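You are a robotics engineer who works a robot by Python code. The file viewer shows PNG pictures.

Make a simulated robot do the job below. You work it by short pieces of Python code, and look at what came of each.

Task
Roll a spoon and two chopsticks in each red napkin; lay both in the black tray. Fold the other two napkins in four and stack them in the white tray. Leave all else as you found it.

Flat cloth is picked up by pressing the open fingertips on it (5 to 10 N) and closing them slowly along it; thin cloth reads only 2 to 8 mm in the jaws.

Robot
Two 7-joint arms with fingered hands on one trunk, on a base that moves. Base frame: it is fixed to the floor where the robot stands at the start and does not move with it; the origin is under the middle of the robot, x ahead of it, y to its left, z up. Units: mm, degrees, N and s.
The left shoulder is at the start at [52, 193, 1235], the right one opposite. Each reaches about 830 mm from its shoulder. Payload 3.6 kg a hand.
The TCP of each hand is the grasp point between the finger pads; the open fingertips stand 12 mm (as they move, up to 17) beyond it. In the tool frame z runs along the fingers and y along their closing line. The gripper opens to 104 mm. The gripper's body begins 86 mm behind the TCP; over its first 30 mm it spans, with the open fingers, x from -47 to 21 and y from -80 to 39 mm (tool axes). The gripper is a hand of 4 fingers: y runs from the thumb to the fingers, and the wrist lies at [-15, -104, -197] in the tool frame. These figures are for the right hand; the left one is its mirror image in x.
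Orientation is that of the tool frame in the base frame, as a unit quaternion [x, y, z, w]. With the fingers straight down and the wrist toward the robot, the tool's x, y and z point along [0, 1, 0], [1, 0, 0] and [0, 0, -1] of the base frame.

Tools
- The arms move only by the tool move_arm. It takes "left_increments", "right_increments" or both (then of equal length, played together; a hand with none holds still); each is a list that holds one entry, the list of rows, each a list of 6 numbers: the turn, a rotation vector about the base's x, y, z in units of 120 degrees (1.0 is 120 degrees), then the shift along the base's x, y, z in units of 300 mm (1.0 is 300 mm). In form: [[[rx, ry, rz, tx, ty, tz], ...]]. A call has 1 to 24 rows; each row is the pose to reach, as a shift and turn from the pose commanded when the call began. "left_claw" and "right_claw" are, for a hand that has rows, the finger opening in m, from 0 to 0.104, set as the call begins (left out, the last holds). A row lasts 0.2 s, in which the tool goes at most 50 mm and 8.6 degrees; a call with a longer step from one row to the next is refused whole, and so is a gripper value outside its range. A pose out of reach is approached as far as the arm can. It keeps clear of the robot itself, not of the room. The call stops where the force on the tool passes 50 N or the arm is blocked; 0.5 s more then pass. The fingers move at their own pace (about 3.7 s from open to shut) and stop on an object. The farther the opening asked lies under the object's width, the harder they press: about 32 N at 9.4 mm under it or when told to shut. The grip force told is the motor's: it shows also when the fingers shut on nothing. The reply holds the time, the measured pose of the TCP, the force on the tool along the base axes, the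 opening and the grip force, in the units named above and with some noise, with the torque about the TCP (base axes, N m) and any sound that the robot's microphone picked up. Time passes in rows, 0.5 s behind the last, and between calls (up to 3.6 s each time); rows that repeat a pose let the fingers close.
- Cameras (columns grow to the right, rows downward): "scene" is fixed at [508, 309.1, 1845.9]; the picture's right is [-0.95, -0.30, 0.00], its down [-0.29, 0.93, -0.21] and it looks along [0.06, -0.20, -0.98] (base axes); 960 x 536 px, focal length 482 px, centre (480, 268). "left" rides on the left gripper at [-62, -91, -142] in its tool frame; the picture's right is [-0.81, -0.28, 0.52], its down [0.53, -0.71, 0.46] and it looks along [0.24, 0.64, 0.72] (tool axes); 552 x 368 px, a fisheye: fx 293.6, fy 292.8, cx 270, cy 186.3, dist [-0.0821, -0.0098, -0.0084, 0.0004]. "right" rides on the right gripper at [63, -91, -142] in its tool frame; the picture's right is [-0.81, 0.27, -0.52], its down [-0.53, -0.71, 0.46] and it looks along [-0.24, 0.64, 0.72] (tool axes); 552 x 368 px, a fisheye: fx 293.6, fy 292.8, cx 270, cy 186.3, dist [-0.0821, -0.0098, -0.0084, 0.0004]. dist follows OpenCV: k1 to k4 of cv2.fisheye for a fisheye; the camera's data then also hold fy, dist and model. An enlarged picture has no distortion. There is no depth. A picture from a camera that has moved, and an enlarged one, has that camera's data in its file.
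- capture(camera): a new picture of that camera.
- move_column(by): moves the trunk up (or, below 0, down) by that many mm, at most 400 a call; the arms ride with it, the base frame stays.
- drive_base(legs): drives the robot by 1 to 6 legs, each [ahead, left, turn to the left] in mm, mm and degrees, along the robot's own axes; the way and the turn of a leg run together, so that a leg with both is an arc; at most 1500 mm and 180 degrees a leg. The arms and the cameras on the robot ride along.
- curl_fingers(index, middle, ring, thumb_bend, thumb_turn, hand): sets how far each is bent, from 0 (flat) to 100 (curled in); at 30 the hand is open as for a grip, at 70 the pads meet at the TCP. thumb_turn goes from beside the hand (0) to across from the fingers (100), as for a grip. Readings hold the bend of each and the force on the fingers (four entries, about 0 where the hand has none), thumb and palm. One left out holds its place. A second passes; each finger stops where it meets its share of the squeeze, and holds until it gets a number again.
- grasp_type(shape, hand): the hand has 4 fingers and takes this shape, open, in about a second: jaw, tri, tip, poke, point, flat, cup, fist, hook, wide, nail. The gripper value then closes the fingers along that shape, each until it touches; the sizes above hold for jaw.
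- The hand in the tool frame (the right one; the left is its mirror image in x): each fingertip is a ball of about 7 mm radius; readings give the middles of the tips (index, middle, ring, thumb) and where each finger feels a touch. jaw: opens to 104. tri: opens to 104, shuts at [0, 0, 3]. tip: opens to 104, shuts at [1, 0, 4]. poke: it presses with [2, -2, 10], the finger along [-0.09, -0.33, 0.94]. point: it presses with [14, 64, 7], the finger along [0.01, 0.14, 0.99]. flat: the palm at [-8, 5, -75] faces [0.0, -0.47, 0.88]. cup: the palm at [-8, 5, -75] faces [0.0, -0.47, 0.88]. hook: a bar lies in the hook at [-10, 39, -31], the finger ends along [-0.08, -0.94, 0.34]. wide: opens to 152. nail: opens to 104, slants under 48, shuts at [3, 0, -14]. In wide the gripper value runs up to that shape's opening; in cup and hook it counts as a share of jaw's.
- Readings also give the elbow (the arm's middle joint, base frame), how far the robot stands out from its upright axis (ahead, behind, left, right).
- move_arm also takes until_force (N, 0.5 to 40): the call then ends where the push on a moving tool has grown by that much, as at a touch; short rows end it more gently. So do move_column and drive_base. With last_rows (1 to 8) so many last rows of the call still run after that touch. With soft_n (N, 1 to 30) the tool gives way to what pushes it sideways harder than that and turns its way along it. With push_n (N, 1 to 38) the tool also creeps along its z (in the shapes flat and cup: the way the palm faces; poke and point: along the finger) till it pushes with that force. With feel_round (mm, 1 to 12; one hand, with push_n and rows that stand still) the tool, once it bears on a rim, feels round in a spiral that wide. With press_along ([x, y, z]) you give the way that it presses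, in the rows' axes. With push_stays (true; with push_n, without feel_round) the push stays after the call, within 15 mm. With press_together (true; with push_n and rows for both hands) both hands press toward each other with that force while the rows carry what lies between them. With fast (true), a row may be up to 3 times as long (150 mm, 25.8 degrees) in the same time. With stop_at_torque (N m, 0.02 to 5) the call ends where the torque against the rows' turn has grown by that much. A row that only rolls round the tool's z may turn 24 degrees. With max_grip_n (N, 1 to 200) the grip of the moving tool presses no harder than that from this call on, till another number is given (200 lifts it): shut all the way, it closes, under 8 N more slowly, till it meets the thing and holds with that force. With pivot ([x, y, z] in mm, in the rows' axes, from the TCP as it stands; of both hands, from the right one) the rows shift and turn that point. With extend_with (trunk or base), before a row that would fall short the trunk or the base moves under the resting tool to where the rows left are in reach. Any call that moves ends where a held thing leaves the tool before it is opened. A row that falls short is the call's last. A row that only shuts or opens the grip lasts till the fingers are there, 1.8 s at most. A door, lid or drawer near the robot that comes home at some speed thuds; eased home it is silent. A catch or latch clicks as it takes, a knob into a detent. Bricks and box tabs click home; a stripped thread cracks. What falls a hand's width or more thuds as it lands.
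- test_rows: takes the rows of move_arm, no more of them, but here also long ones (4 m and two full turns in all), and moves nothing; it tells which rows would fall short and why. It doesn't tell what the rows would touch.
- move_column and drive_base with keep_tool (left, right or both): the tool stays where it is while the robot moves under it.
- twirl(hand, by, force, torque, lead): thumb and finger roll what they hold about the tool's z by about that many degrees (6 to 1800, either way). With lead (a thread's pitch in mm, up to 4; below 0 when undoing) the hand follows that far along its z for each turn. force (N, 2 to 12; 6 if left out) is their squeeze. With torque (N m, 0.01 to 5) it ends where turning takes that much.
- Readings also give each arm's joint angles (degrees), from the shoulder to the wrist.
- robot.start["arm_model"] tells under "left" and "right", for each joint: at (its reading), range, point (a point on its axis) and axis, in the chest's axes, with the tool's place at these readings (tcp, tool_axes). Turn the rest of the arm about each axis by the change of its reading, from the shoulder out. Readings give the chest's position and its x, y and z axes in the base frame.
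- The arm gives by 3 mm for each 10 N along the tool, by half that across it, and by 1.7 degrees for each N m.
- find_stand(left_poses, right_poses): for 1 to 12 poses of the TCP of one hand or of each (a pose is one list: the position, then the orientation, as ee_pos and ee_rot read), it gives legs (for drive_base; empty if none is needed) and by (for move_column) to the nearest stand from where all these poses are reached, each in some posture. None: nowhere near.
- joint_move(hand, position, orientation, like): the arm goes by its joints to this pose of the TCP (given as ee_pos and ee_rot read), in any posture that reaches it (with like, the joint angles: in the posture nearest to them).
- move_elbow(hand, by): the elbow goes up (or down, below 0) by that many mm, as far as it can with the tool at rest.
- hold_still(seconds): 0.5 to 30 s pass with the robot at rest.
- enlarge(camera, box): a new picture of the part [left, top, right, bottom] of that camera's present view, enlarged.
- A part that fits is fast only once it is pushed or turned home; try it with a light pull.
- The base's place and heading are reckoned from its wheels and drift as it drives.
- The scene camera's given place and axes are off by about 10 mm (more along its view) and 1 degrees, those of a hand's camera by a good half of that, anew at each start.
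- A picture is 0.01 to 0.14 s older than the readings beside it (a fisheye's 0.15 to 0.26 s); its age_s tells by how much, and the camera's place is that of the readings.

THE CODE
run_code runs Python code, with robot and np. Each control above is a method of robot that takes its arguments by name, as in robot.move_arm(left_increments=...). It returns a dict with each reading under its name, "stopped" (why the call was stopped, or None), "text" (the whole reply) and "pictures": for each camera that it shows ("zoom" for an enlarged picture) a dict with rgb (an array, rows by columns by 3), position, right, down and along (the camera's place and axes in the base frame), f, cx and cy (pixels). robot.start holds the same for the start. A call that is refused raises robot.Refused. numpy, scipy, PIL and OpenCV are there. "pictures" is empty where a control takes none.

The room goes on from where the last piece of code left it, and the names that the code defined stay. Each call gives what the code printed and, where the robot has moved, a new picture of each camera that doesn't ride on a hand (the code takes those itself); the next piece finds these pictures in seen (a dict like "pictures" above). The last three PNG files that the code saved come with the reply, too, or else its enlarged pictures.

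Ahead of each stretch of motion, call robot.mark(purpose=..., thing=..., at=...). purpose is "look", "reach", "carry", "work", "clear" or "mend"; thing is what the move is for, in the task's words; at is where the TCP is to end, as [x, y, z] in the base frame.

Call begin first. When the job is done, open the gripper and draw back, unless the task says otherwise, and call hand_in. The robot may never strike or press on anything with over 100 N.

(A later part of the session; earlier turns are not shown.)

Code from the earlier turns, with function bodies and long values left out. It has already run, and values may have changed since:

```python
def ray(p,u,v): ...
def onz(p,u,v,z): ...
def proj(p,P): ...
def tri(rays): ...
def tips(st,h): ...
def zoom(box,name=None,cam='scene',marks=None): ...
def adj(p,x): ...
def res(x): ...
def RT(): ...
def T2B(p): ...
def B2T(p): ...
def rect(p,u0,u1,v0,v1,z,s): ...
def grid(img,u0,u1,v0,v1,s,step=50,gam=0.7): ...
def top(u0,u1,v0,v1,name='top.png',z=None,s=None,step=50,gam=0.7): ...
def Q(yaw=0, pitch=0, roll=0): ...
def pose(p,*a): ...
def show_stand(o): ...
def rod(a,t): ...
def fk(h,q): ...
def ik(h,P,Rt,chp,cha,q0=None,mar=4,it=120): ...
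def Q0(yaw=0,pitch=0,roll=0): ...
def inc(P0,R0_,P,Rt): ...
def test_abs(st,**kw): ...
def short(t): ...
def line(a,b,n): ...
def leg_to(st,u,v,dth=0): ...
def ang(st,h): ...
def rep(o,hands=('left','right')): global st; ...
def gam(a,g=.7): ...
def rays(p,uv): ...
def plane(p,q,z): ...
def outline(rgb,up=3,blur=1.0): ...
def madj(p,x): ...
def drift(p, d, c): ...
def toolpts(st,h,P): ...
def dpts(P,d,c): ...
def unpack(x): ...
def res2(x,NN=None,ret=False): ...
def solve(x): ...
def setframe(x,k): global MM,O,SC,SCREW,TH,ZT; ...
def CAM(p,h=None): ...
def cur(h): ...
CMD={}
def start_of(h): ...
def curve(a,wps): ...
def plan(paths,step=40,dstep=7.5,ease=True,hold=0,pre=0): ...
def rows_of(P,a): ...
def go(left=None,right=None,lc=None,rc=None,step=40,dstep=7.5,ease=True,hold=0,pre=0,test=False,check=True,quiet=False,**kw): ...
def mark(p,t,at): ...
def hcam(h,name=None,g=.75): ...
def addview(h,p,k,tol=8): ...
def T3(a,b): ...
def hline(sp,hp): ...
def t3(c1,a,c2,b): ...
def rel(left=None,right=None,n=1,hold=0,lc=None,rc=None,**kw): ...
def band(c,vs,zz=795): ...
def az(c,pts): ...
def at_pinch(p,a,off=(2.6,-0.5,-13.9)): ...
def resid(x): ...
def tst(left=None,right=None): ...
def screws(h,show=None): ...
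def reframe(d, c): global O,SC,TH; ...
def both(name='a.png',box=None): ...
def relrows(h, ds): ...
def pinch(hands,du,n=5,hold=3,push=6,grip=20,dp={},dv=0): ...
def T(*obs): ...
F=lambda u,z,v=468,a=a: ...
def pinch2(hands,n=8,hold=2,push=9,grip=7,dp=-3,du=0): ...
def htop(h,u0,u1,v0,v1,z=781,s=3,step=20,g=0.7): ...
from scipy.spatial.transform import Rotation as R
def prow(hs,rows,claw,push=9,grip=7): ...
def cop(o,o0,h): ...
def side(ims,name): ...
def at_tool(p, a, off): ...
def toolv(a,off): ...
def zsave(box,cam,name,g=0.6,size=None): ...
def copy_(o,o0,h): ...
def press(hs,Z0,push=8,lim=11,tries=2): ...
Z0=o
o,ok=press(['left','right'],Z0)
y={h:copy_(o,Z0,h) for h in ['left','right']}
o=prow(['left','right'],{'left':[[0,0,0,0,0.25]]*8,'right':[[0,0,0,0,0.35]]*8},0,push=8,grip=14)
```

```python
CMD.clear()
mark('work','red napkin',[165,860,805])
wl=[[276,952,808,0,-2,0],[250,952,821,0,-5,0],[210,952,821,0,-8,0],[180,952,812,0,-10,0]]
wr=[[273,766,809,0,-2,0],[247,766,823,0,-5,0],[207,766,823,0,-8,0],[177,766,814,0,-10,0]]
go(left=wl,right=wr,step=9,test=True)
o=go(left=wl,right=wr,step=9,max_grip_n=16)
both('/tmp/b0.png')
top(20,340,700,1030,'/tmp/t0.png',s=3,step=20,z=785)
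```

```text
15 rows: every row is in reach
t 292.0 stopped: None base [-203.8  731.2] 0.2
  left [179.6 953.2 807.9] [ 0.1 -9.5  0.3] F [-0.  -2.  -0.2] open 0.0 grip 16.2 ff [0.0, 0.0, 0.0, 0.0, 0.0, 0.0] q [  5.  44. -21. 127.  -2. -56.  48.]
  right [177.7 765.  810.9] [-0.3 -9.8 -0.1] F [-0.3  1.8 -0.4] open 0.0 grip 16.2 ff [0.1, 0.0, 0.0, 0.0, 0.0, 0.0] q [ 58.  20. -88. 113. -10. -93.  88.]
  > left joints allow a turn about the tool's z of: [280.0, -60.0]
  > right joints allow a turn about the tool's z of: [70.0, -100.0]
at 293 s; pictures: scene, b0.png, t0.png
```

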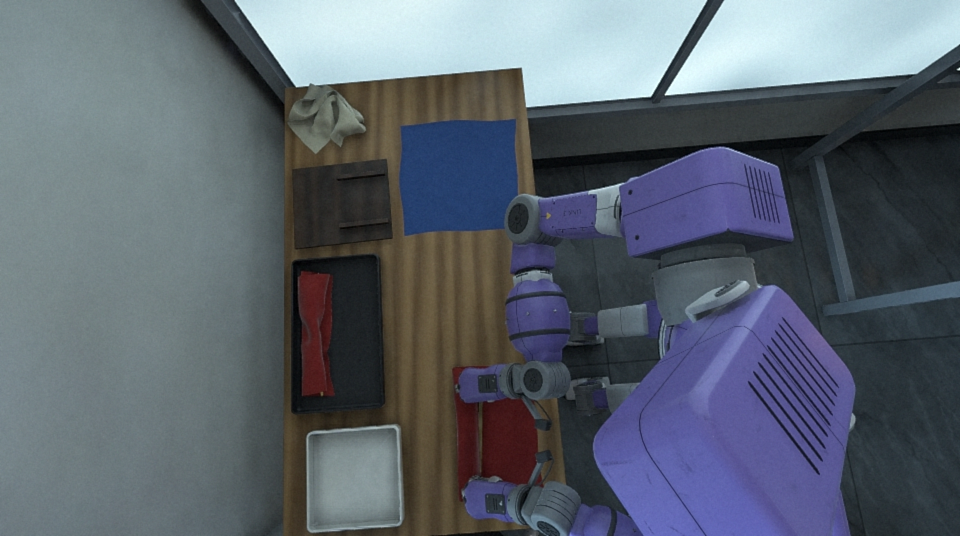

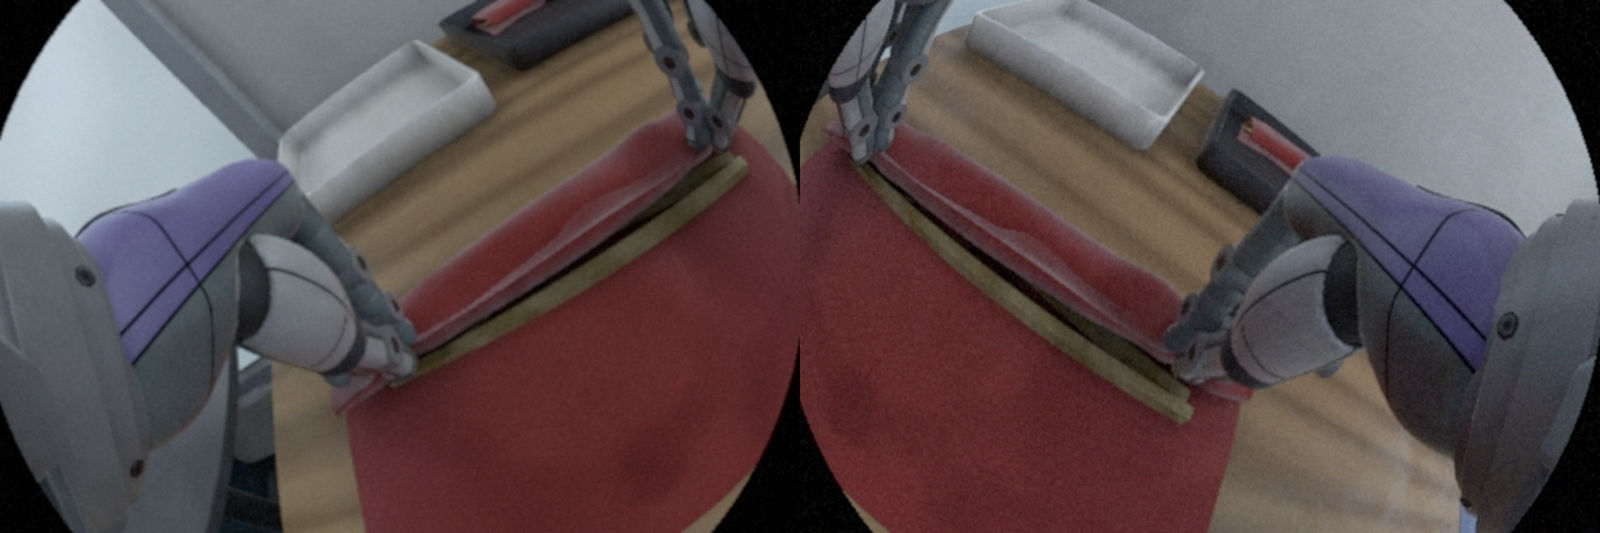

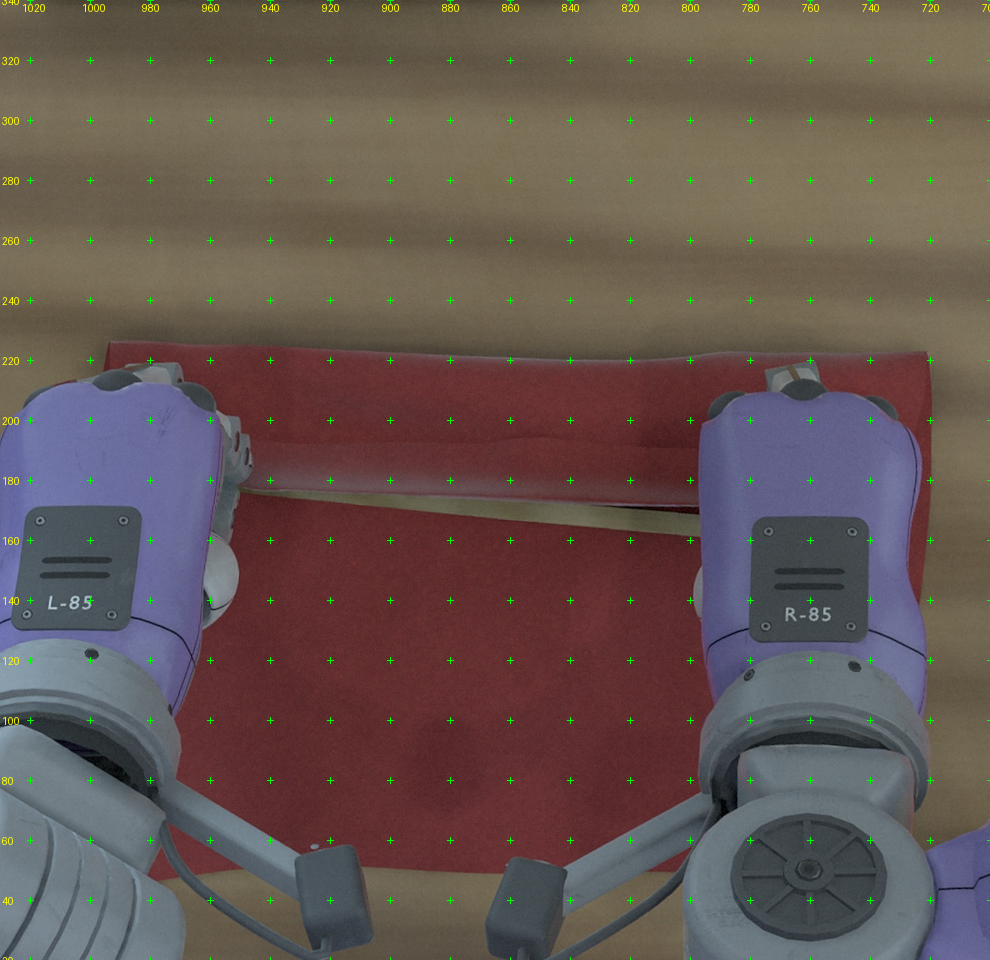

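```python
CMD.clear()
wl=[[163,952,806,0,-10,0],[148,952,799,0,-10,0]]
wr=[[160,766.5,809,0,-10,0],[143,766.5,802,0,-10,0]]
o=go(left=wl,right=wr,step=8)
both('/tmp/b0.png')
side([htop('left',100,260,820,1020,s=4),htop('right',100,260,700,900,s=4)],'/tmp/h.png')
```

```text
t 294.5 stopped: None base [-203.7  731.1] 0.2
  left [147.8 952.2 798.6] [ 0.1 -9.9  0.1] F [ 0.1 -1.4 -0.1] open 0.0 grip 15.9 ff [0.1, 0.0, 0.1, 0.0, 0.0, 0.1] q [ -2.  44. -20. 129.  -8. -53.  52.]
  right [143.3 766.9 802.5] [  0.1 -10.4  -0.1] F [0.2 1.2 3.5] open 0.0 grip 15.8 ff [0.1, 0.0, 0.0, 0.0, 0.1, 0.0] q [ 54.  20. -91. 116. -15. -96.  89.]
  > left joints allow a turn about the tool's z of: [50.0, -60.0]
  > right joints allow a turn about the tool's z of: [60.0, -110.0]
at 295 s; pictures: scene, b0.png, h.png
```

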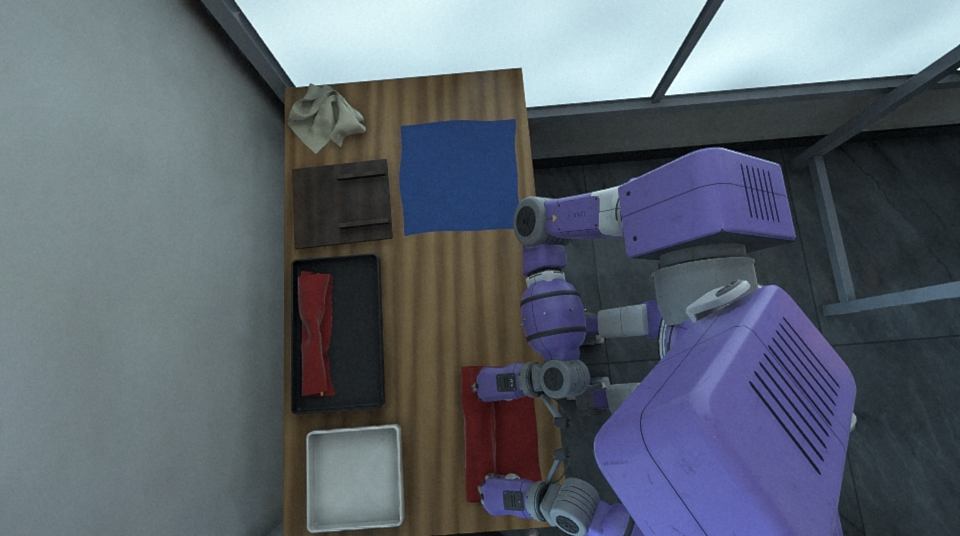

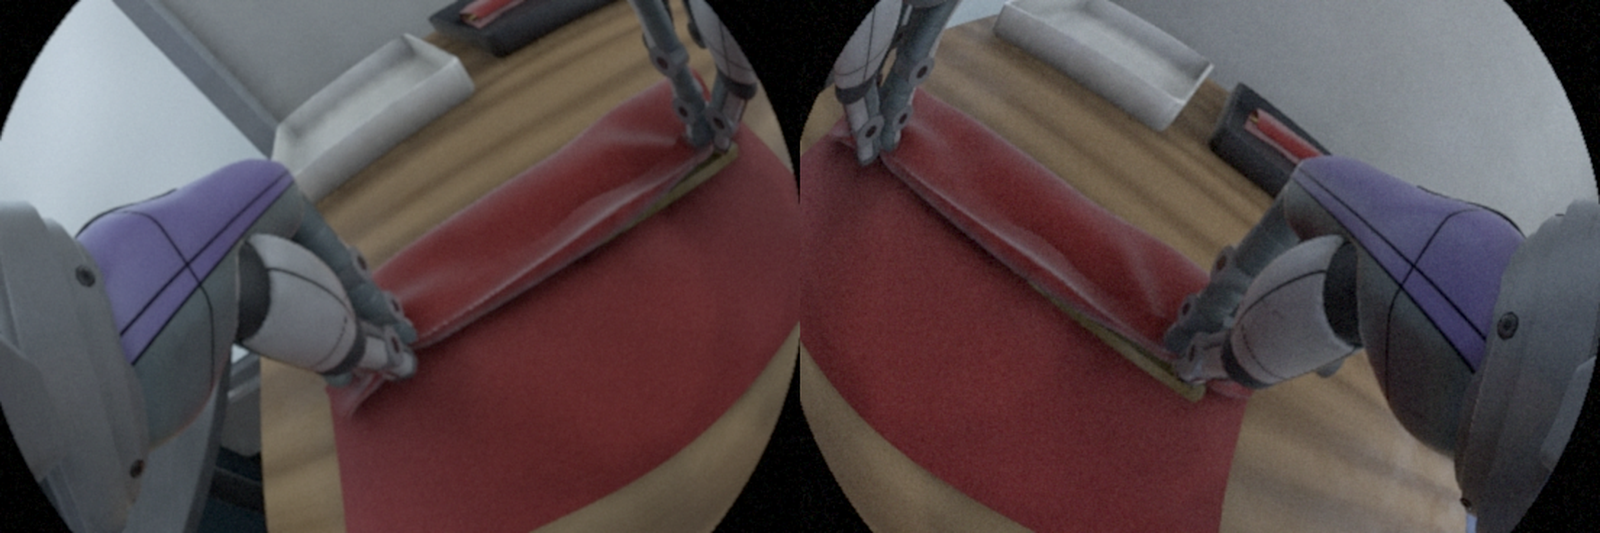

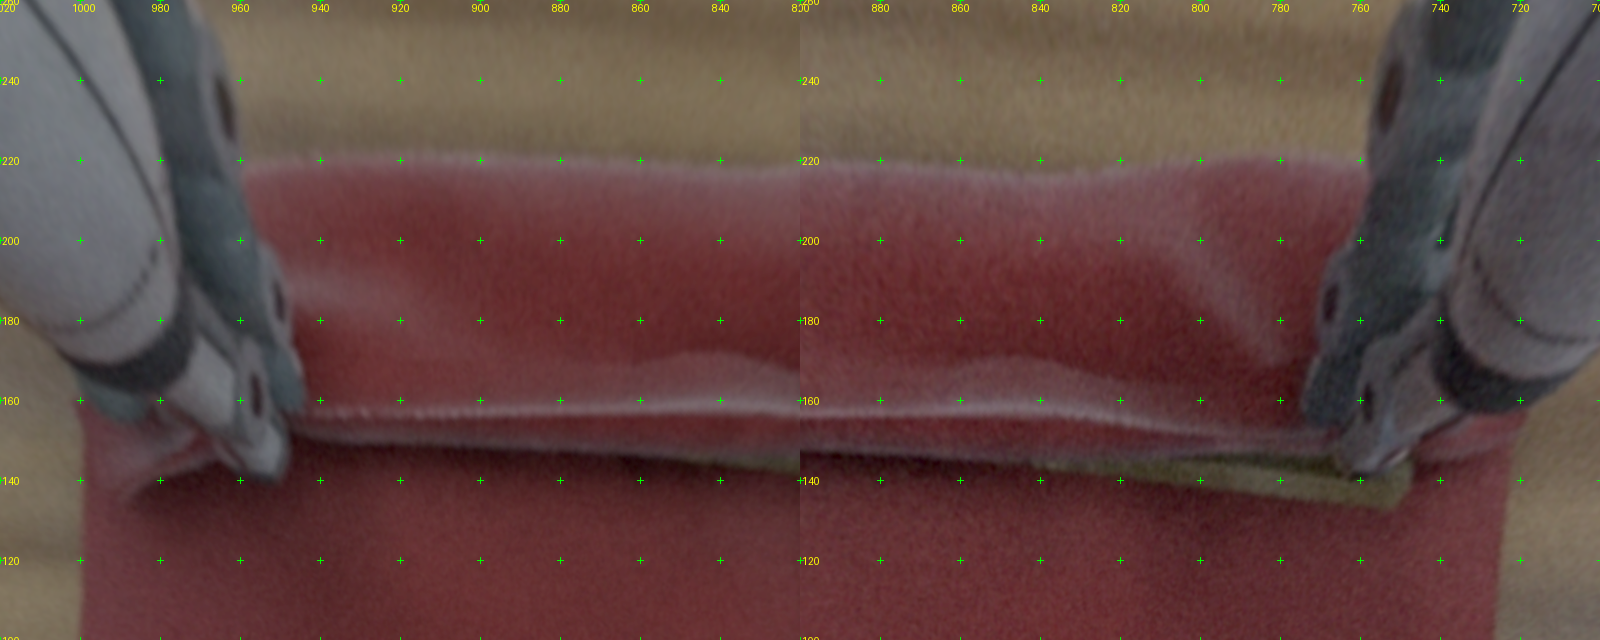

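```python
mark('clear','red napkin',[100,860,815])
wl=[[147,952,805,0,-9,0],[143,952,818,0,-7,0],[110,952,820,0,-3,0],[86,953,808,0,0,0]]
wr=[[143,766.5,809,0,-9,0],[140,766.5,820,0,-7,0],[108,766,820,0,-3,0],[86,766,808,0,0,0]]
go(left=wl,right=wr,step=10,test=True)
go(left=wl+[[82,953,794,0,0,0]],right=wr+[[82,766,794,0,0,0]],step=10,test=True)
```

```text
10 rows: every row is in reach
11 rows: every row is in reach
at 295 s; pictures: scene
```

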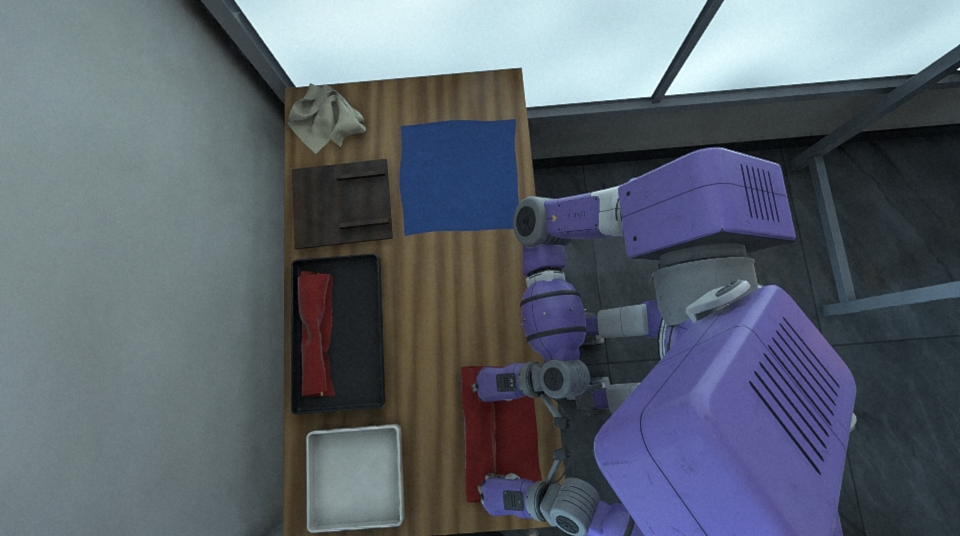

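```python
o=go(left=[[147,952,803,0,-9,0]],right=[[143,766.5,808,0,-9,0]],lc=27,rc=27,step=3,hold=1,quiet=True)
wl=[[143,952,822,0,-6,0],[112,952,823,0,-2,0],[86,953,808,0,0,0]]
wr=[[140,766.5,824,0,-6,0],[110,766,824,0,-2,0],[86,766,808,0,0,0]]
o=go(left=wl,right=wr,step=14)
both('/tmp/b0.png')
side([htop('left',20,220,820,1020,s=4),htop('right',20,220,700,900,s=4)],'/tmp/h.png')
top(20,260,700,1030,'/tmp/t0.png',s=3,step=20,z=785)
```

```text
t 297.7 stopped: None base [-203.7  731.1] 0.2
  left [ 86.7 953.5 808.1] [ 0.1 -0.   0.2] F [ 0.2  0.2 -0.1] open 27.7 grip 0.0 ff [0.1, 0.1, 0.0, 0.0, 0.0, 0.1] q [ -9.  50. -18. 138.   0. -63.  52.]
  right [ 85.9 765.9 807.4] [ 0.1 -0.4  0. ] F [-0.7  0.3 -0.2] open 28.1 grip 0.0 ff [0.1, 0.0, 0.0, 0.1, 0.0, 0.0] q [  52.   20.  -90.  123.   -8. -103.   88.]
  > left joints allow a turn about the tool's z of: [50.0, -60.0]
  > right joints allow a turn about the tool's z of: [40.0, -100.0]
at 298 s; pictures: scene, b0.png, h.png, t0.png
```

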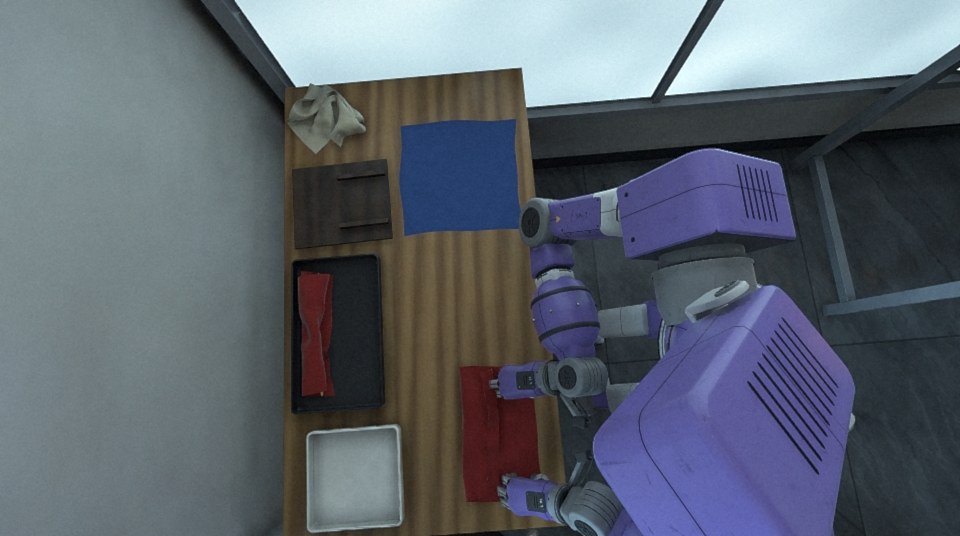

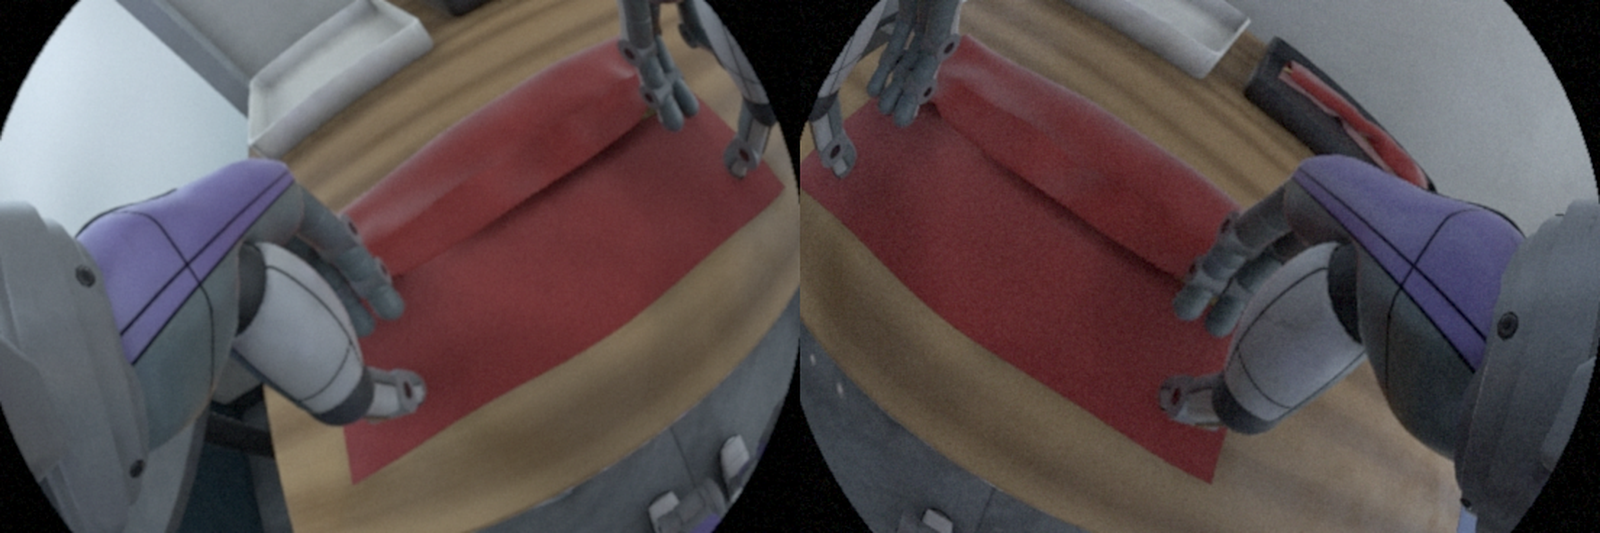

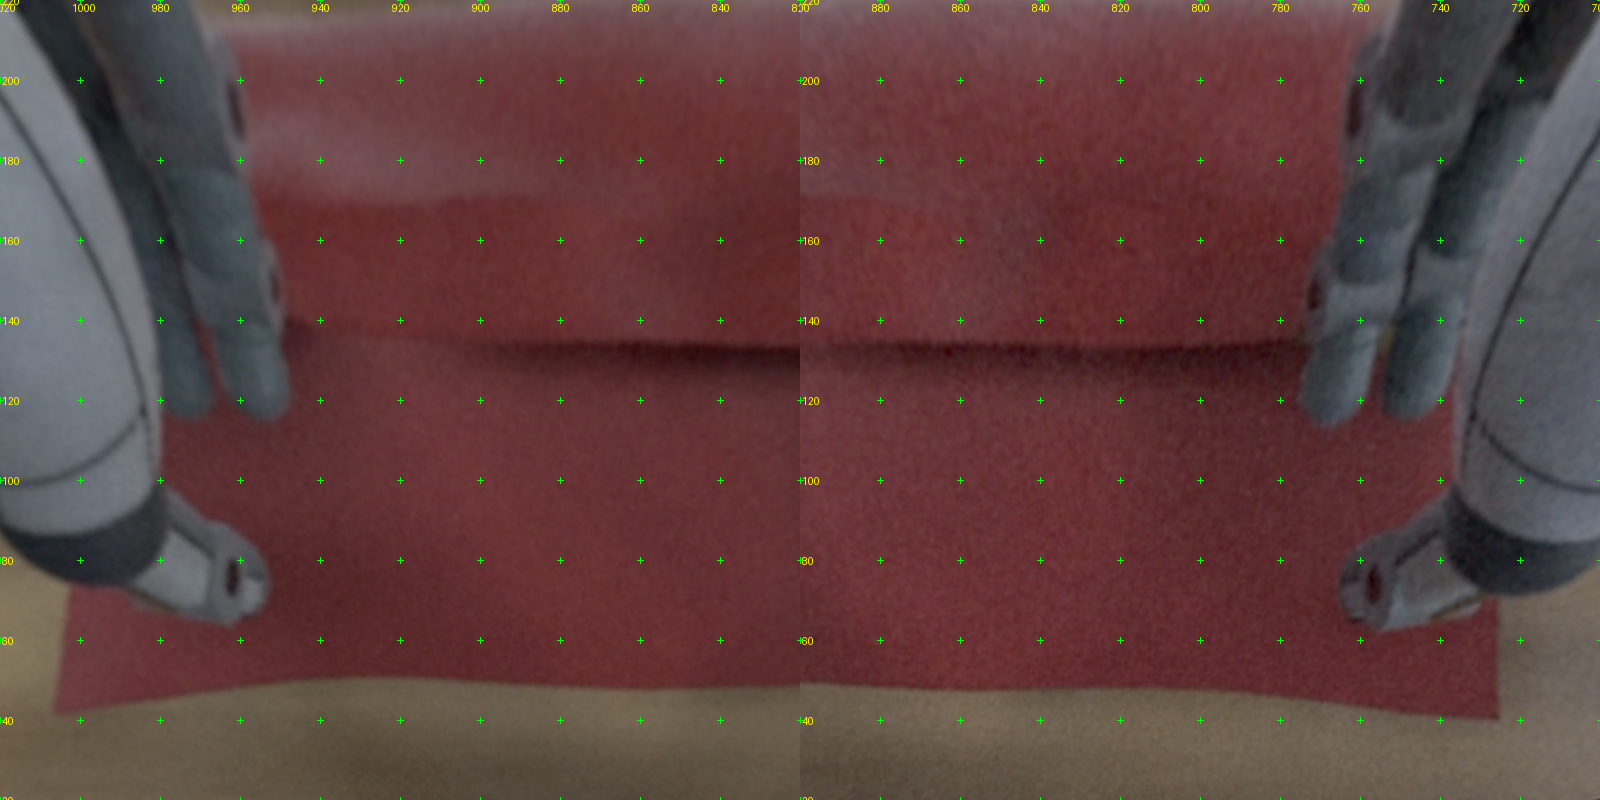

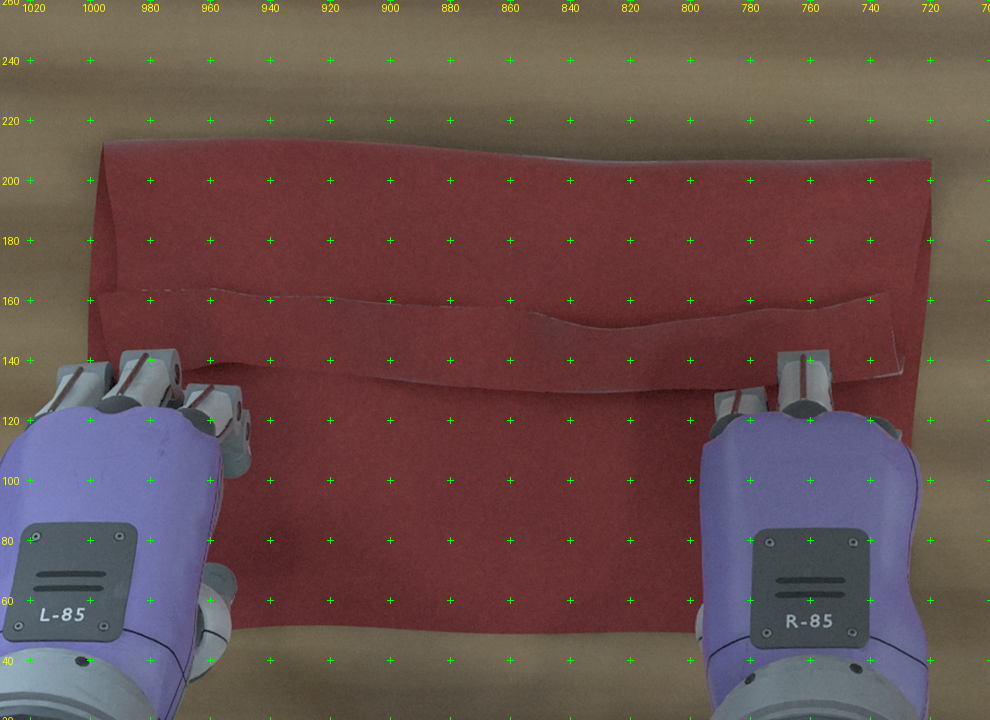

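```python
def cloth_pinch(hs,Z0,push=8,grip=14,tries=3):
    o=prow(hs,[[0,0,0,0,0]]*4,None,push=push,grip=200)
    lo={h:None for h in hs}; hi={h:None for h in hs}; p={h:0. for h in hs}; done={h:False for h in hs}; fin={h:0. for h in hs}
    for t in range(tries+1):
        for h in hs:
            if done[h]: continue
            y,f=copy_(o,Z0,h); print(h,'cop',round(y,1),round(f,1),'p',p[h])
            if f<3: continue
            if abs(y)<14: done[h]=True; fin[h]=-y/70; continue
            if y<0: lo[h]=p[h]
            else: hi[h]=p[h]
            if lo[h] is not None and hi[h] is not None: done[h]=True; fin[h]=(lo[h]+hi[h])/2-p[h]
        if all(done.values()) or t==tries: break
        dp={h:(0 if done[h] else (0.7 if lo[h] is not None else (-0.7 if hi[h] is not None else 0))) for h in hs}
        o=prow(hs,{h:[[0,0,0,0,dp[h]]]*2 for h in hs},None,push=push,grip=200)
        for h in hs: p[h]+=dp[h]
    if not all(done.values()): print('NOT LEVEL'); return o
    return prow(hs,{h:[[0,0,0,0,fin[h]]]*8 for h in hs},0,push=push,grip=grip)
mark('reach','red napkin',[78,860,793])
o=go(left=[[81,953,796,0,0.4,0]],right=[[76,766,796,0,0.4,0]],step=6,hold=1)
mark('work','red napkin',[78,860,792])
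o=cloth_pinch(['left','right'],o)
both('/tmp/b1.png',box=[160,130,380,350])
```

```text
t 298.9 stopped: None base [-203.7  731.1] 0.2
  left [ 81.3 953.1 795.5] [0.1 0.6 0.1] F [-0.1 -0.1 -0.1] open 27.7 grip 0.1 ff [0.0, 0.0, 0.0, 0.1, 0.1, 0.0] q [ -9.  50. -19. 136.  -1. -61.  53.]
  right [ 76.  765.6 795.4] [ 0.1  0.1 -0.1] F [0.  0.  0.1] open 28.1 grip 0.0 ff [0.0, 0.1, 0.1, 0.1, 0.0, 0.1] q [  50.   20.  -92.  122.   -9. -102.   89.]
  > left joints allow a turn about the tool's z of: [50.0, -60.0]
  > right joints allow a turn about the tool's z of: [40.0, -110.0]
t 300.2 stopped: None base [-203.8  731.2] 0.2
  left [ 81.7 953.3 792.2] [0.1 0.1 0.1] F [ 0.1  1.7 10.4] open 27.4 grip 0.0 ff [0.0, 0.0, 0.1, 0.0, 0.1, 0.1] q [ -9.  49. -19. 136.  -2. -60.  53.]
  right [ 75.9 766.1 791.8] [0.1 0.1 0.2] F [-0.8 -0.7 10.5] open 28.8 grip 0.0 ff [0.0, 0.0, 0.0, 0.0, 0.0, 0.0] q [  50.   20.  -91.  121.   -9. -101.   90.]
  > left joints allow a turn about the tool's z of: [50.0, -60.0]
  > right joints allow a turn about the tool's z of: [40.0, -110.0]
left [-0.01, -0.08, 0.06] [[-5.3, 18.8, 4.0], [10.6, 20.6, 3.6], [27.0, 21.1, 0.2], [-0.1, -21.6, 2.7]] None
right [-0.06, 0.11, -0.02] [[9.1, 20.0, 4.4], [-8.3, 20.8, 2.6], [-24.9, -7.3, -56.0], [-0.1, -22.2, 2.7]] None
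left cop 4.4 10.5 p 0.0
right cop -11.7 10.4 p 0.0
t 302.3 stopped: None base [-203.8  731.2] 0.2
  left [ 81.8 952.1 792.8] [ 0.1  0.1 -0.1] F [-0.1 -2.3  6.1] open 0.0 grip 13.9 ff [0.0, 0.0, 0.0, 0.0, 1.9, 0.0] q [ -9.  49. -19. 136.  -2. -60.  53.]
  right [ 75.1 767.4 792. ] [0.1 0.6 0.1] F [-1.7  2.   6.3] open 0.0 grip 13.9 ff [0.0, 0.0, 0.0, 0.1, 0.0, 0.0] q [  50.   20.  -91.  121.   -9. -101.   89.]
  > left joints allow a turn about the tool's z of: [50.0, -60.0]
  > right joints allow a turn about the tool's z of: [40.0, -110.0]
left [0.04, 0.03, 0.04] [[-3.5, 4.1, 4.3], [11.0, 3.5, 3.6], [26.9, -0.7, 0.5], [1.4, -7.6, 3.8]] [None, None, None, [-2.0, -13.2, 12.9]]
right [0.04, 0.04, 0.0] [[8.9, 1.8, 4.0], [-11.9, 1.8, 4.5], [-25.1, -6.2, -59.3], [-0.4, -8.1, 3.5]] None
at 302 s; pictures: scene, b1.png
```

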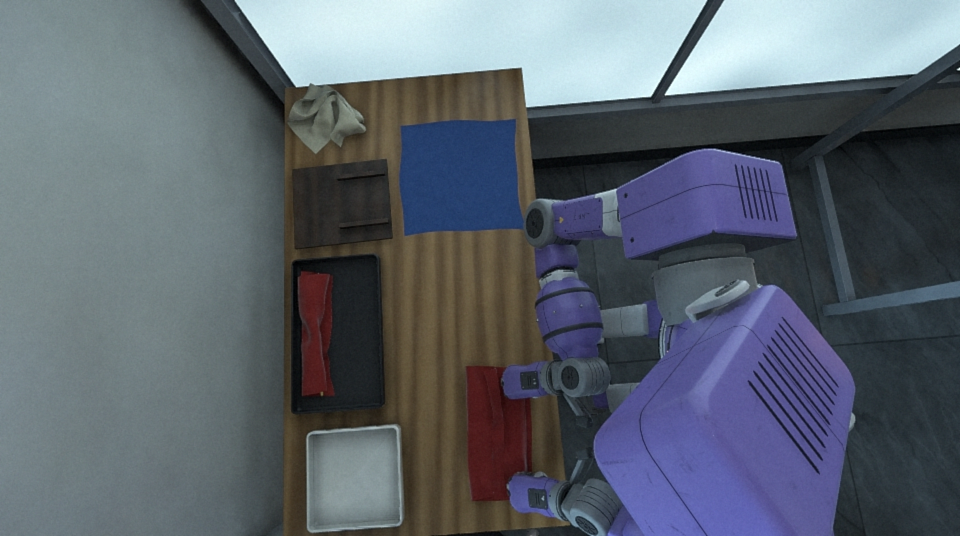

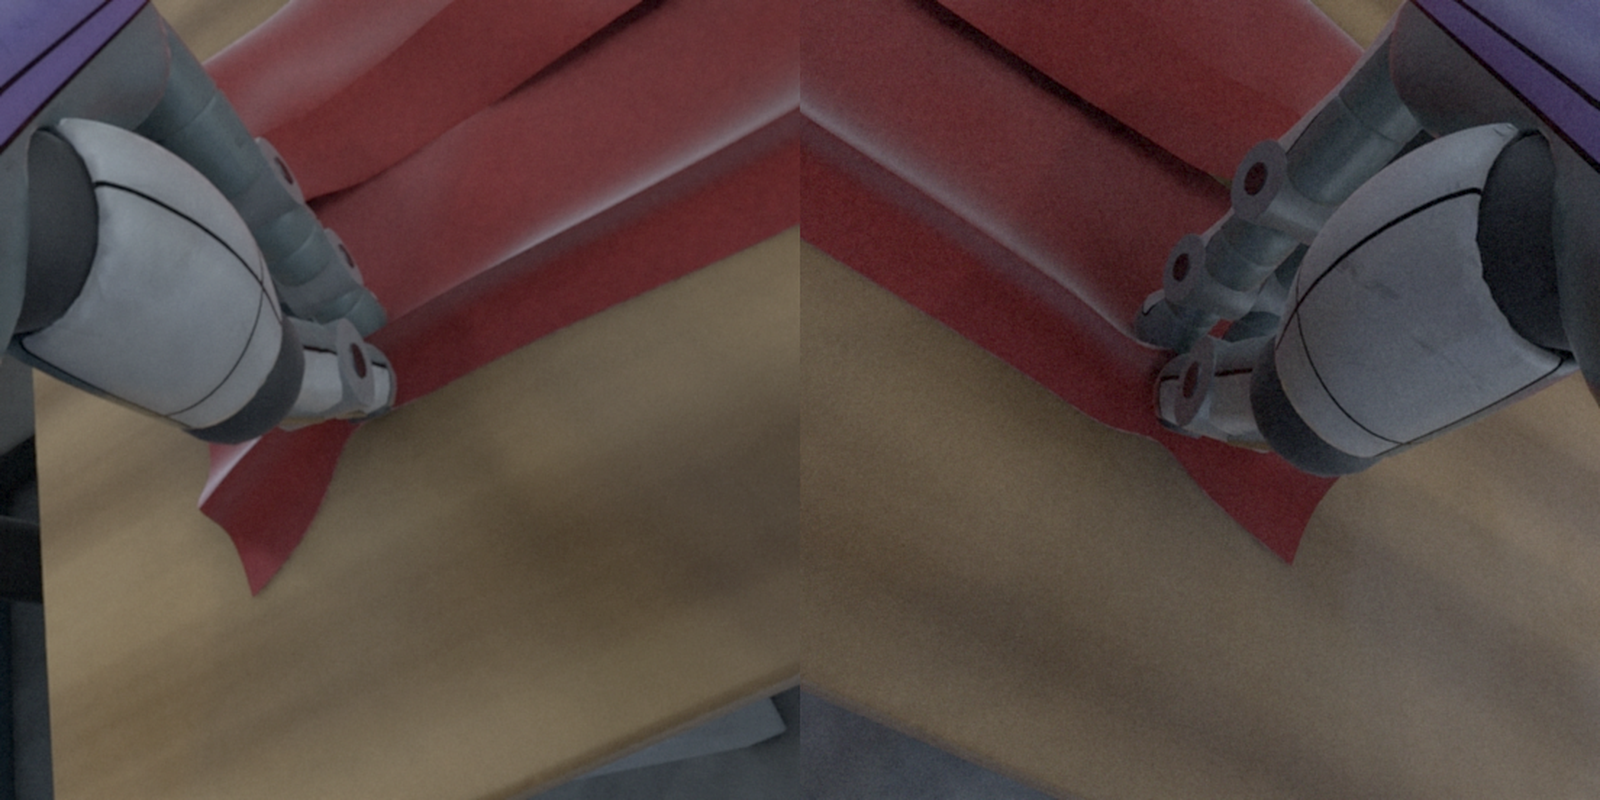

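```python
CMD.clear()
mark('work','red napkin',[225,860,802])
wl=[[90,951.5,808,0,1,0],[118,951,824,0,5,0],[165,951,827,0,11,0],[205,951,817,0,16,0]]
wr=[[84,768,808,0,1,0],[112,768,825,0,5,0],[159,768,829,0,11,0],[199,768,820,0,16,0]]
go(left=wl,right=wr,step=9,test=True)
o=go(left=wl,right=wr,step=9,max_grip_n=16)
both('/tmp/b0.png')
top(80,300,700,1030,'/tmp/t0.png',s=3,step=20,z=790)
```

```text
17 rows: every row is in reach
t 306.1 stopped: None base [-203.8  731.2] 0.2
  left [204.1 951.6 814.1] [-0.1 15.9  0.1] F [-0.  -1.7  0.2] open 0.0 grip 16.4 ff [0.1, 0.1, 0.0, 0.0, 0.1, 0.0] q [ 31.  41. -26. 115.  29. -84.  35.]
  right [199.7 767.1 817. ] [ 0.3 15.9 -0.1] F [-1.   1.9 -0.1] open 0.0 grip 16.1 ff [0.1, 0.0, 0.0, 0.0, 0.0, 0.0] q [ 62.  16. -71. 102.  23. -93.  71.]
  > left joints allow a turn about the tool's z of: [200.0, -50.0]
  > right joints allow a turn about the tool's z of: [120.0, -160.0]
at 306 s; pictures: scene, b0.png, t0.png
```

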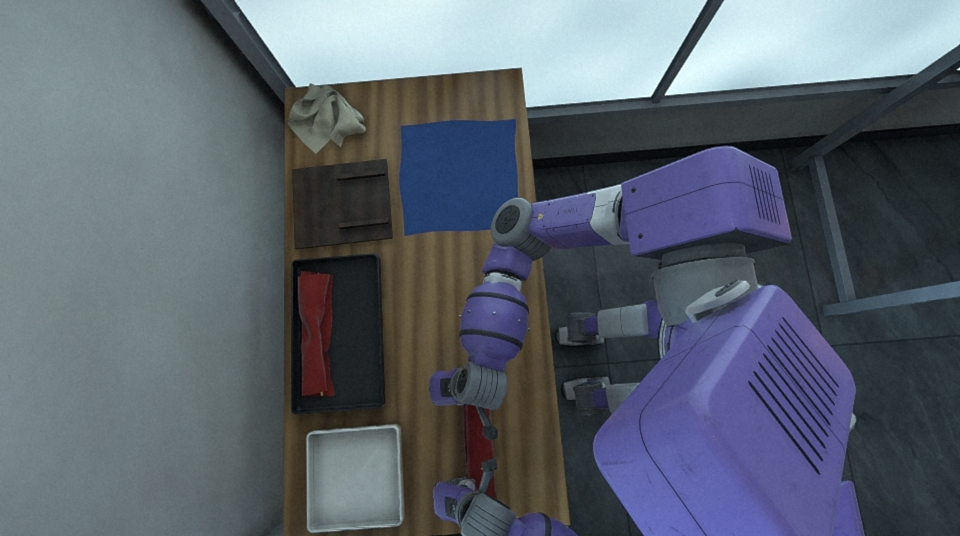

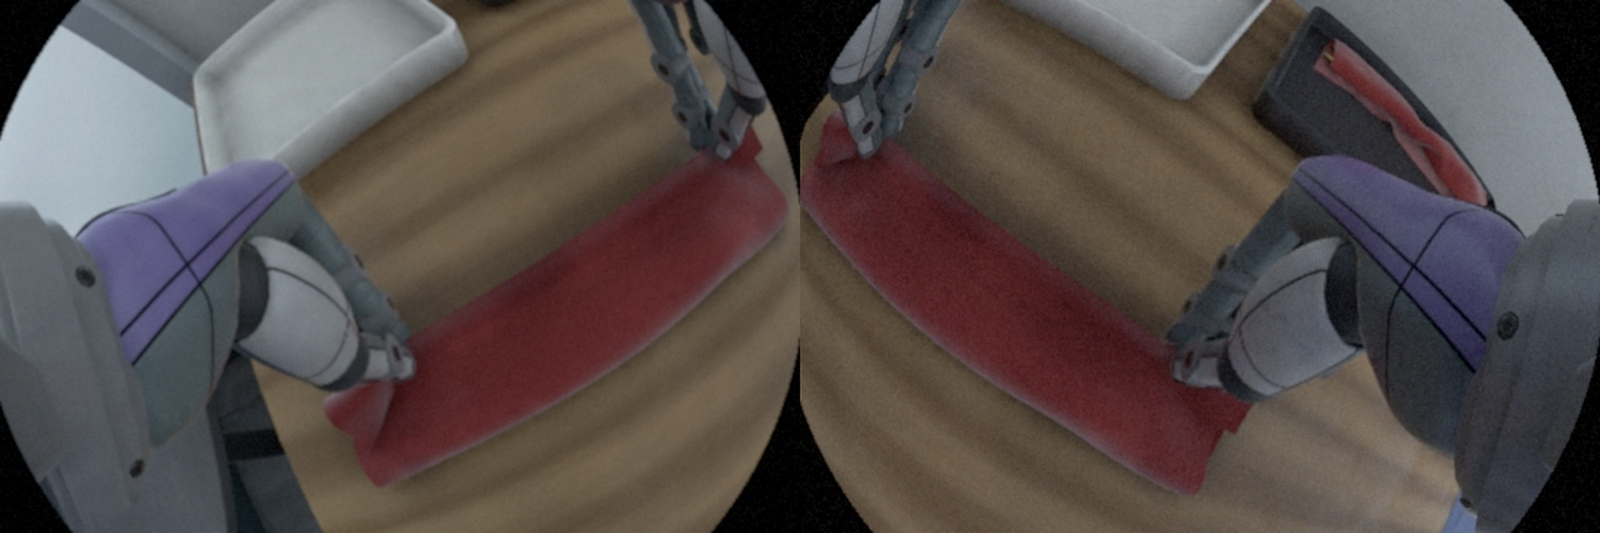

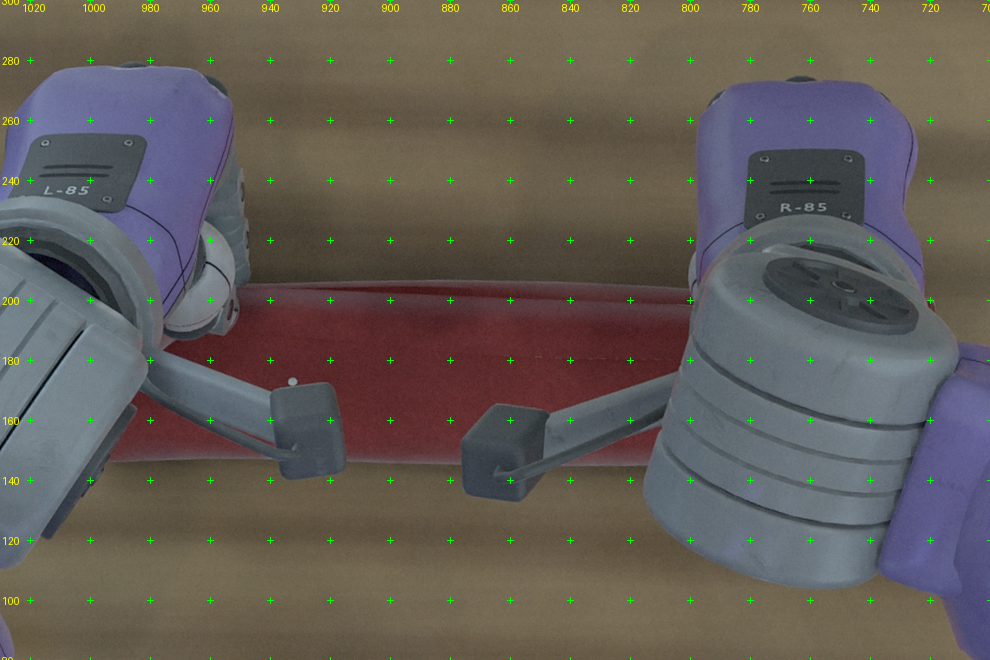

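```python
o=go(left=[[220,950,810,0,19,0],[234,950,800,0,20,0]],right=[[216,768.5,813,0,19,0],[231,768.5,801,0,20,0]],step=8)
side([htop('left',120,280,820,1020,s=4),htop('right',120,280,700,900,s=4)],'/tmp/h.png')
both('/tmp/b0.png')
```

```text
t 307.7 stopped: None base [-203.8  731.2] 0.2
  left [234.3 950.8 800.4] [-0.1 20.2 -0. ] F [ 0.1 -0.7  0. ] open 0.0 grip 16.5 ff [0.0, 0.0, 0.0, 0.1, 0.0, 0.0] q [ 39.  36. -29. 103.  32. -85.  31.]
  right [231.2 767.7 801.1] [-0.4 19.9 -0.3] F [-0.6  0.6  0. ] open 0.0 grip 16.3 ff [0.0, 0.0, 0.1, 0.1, 0.0, 0.1] q [ 64.  13. -68.  90.  28. -89.  66.]
  > left joints allow a turn about the tool's z of: [120.0, -150.0]
  > right joints allow a turn about the tool's z of: [90.0, -120.0]
at 308 s; pictures: scene, h.png, b0.png
```

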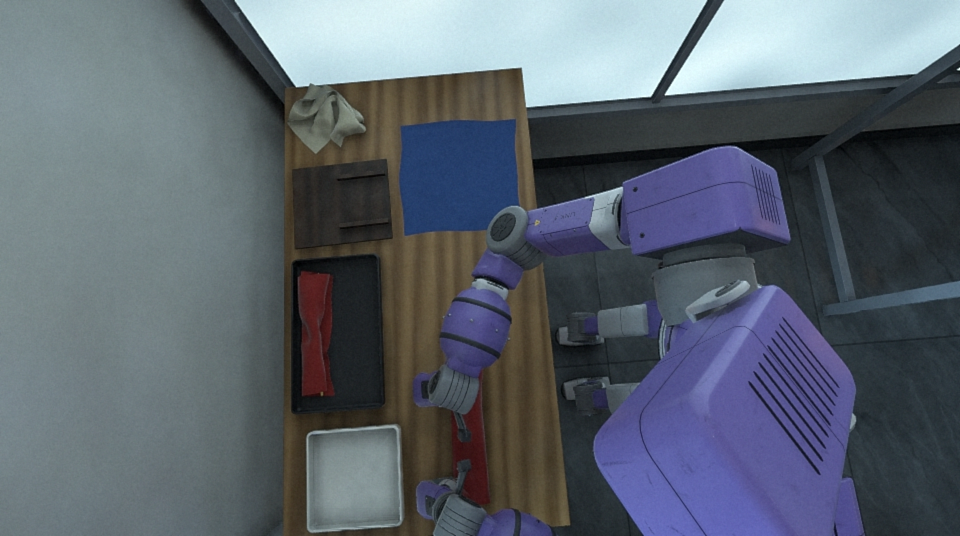

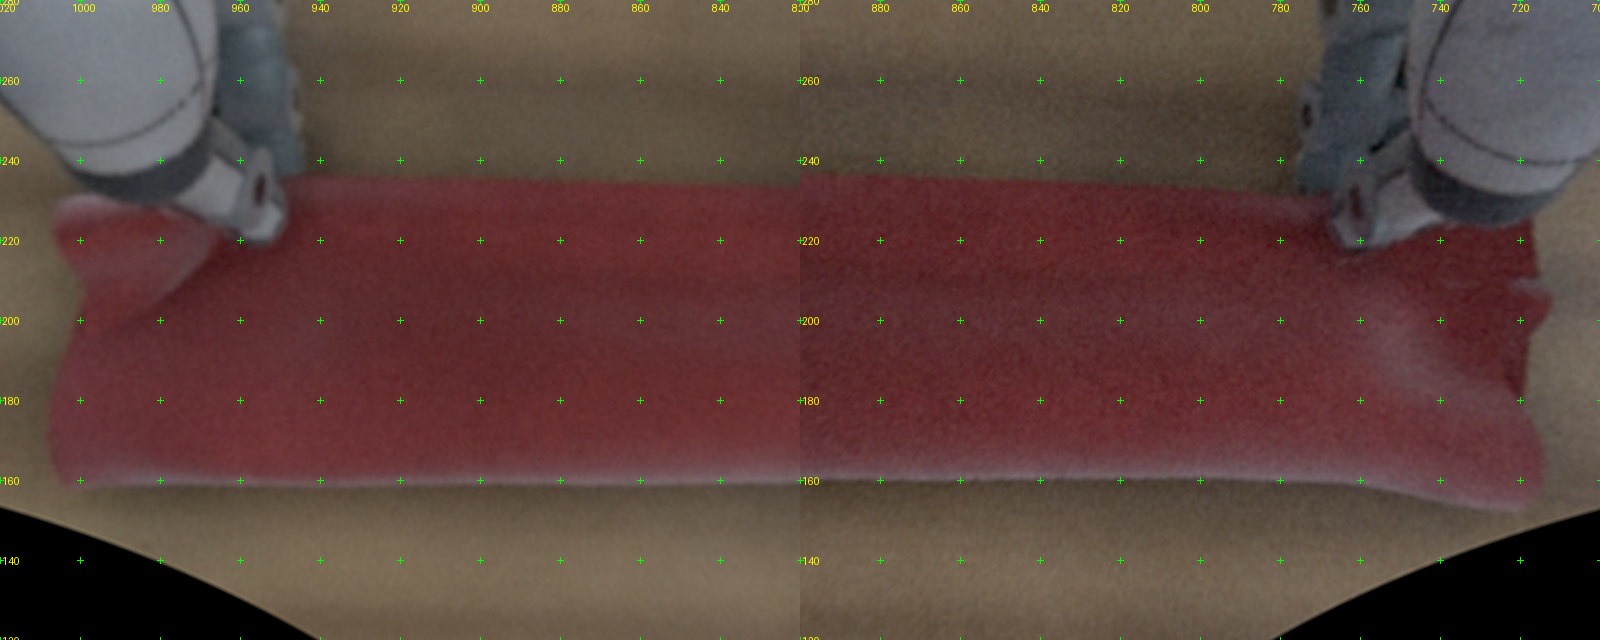

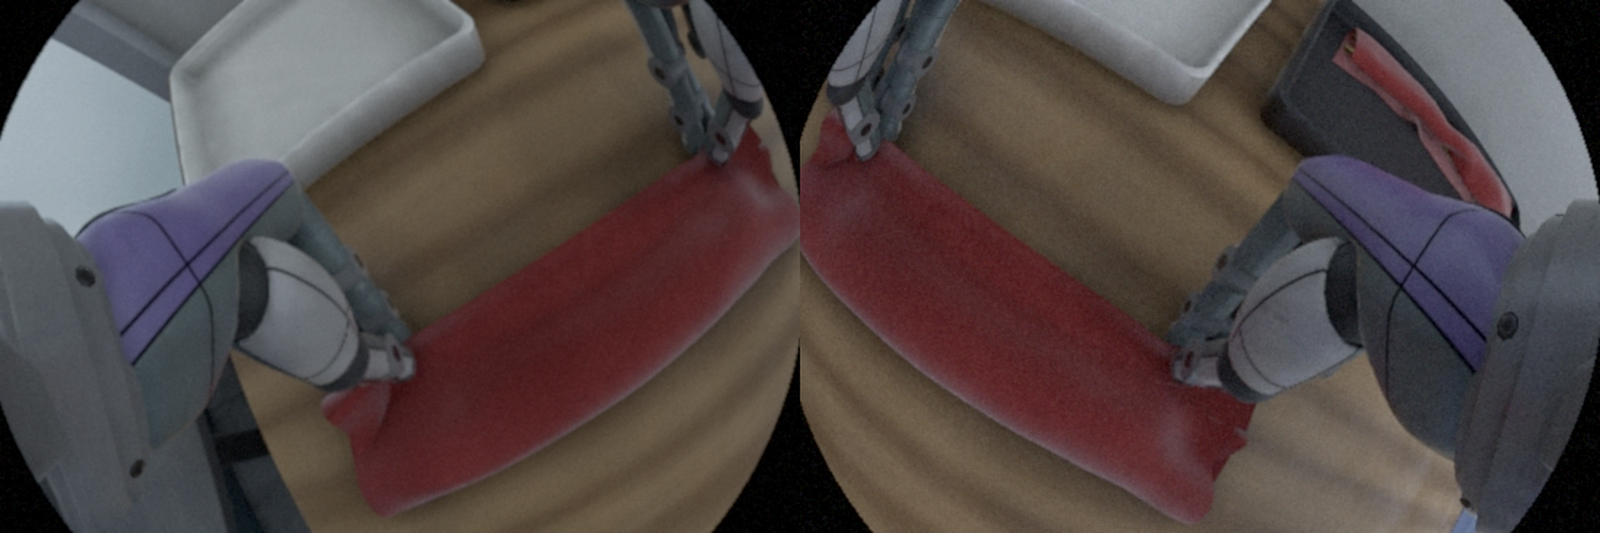

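```python
mark('clear','red napkin roll',[190,858,835])
o=go(left=[[237,951,801,0,19,0],[244,951,813,0,16,0],[236,965,838,0,10,0],[195,990,838,0,5,0]],right=[[234,767.7,802,0,19,0],[241,767.7,814,0,16,0],[233,752,838,0,10,0],[190,725,838,0,5,0]],lc=45,rc=52,step=13,pre=3)
o=robot.grasp_type(shape='tri',hand='left'); rep(o,['left']); print(o['left_fingertips'])
both('/tmp/b0.png')
top(100,280,690,1030,'/tmp/t0.png',s=4,step=20,z=790)
```

```text
t 311.4 stopped: None base [-203.8  731.2] 0.2
  left [195.  990.9 838.5] [-0.1  5.5 -0.1] F [ 0.1 -0.1 -0.2] open 44.6 grip 0.0 ff [0.0, 0.0, 0.0, 0.0, 0.1, 0.0] q [ 19.  50. -18. 124.  28. -72.  38.]
  right [189.8 724.1 837.9] [-0.4  4.9 -0.2] F [-0.2 -0.2  0. ] open 52.9 grip 0.0 ff [0.0, 0.0, 0.0, 0.0, 0.1, 0.0] q [ 59.  26. -74. 117.  12. -94.  76.]
  > left joints allow a turn about the tool's z of: [220.0, -60.0]
  > right joints allow a turn about the tool's z of: [30.0, -240.0]
t 312.3 stopped: None base [-203.8  731.2] 0.2
  left [195.2 990.8 838.4] [-0.1  5.1 -0.1] F [ 0.1  0.1 -0.3] open 97.9 grip 0.1 ff [0.1, 0.0, 0.0, 0.0, 0.0, 0.0] q [ 18.  50. -18. 124.  27. -71.  38.]
[[-8.4, 57.2, 2.4], [9.2, 58.0, 3.8], [25.4, -8.7, -50.3], [0.8, -59.3, 2.4]]
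at 312 s; pictures: scene, b0.png, t0.png
```

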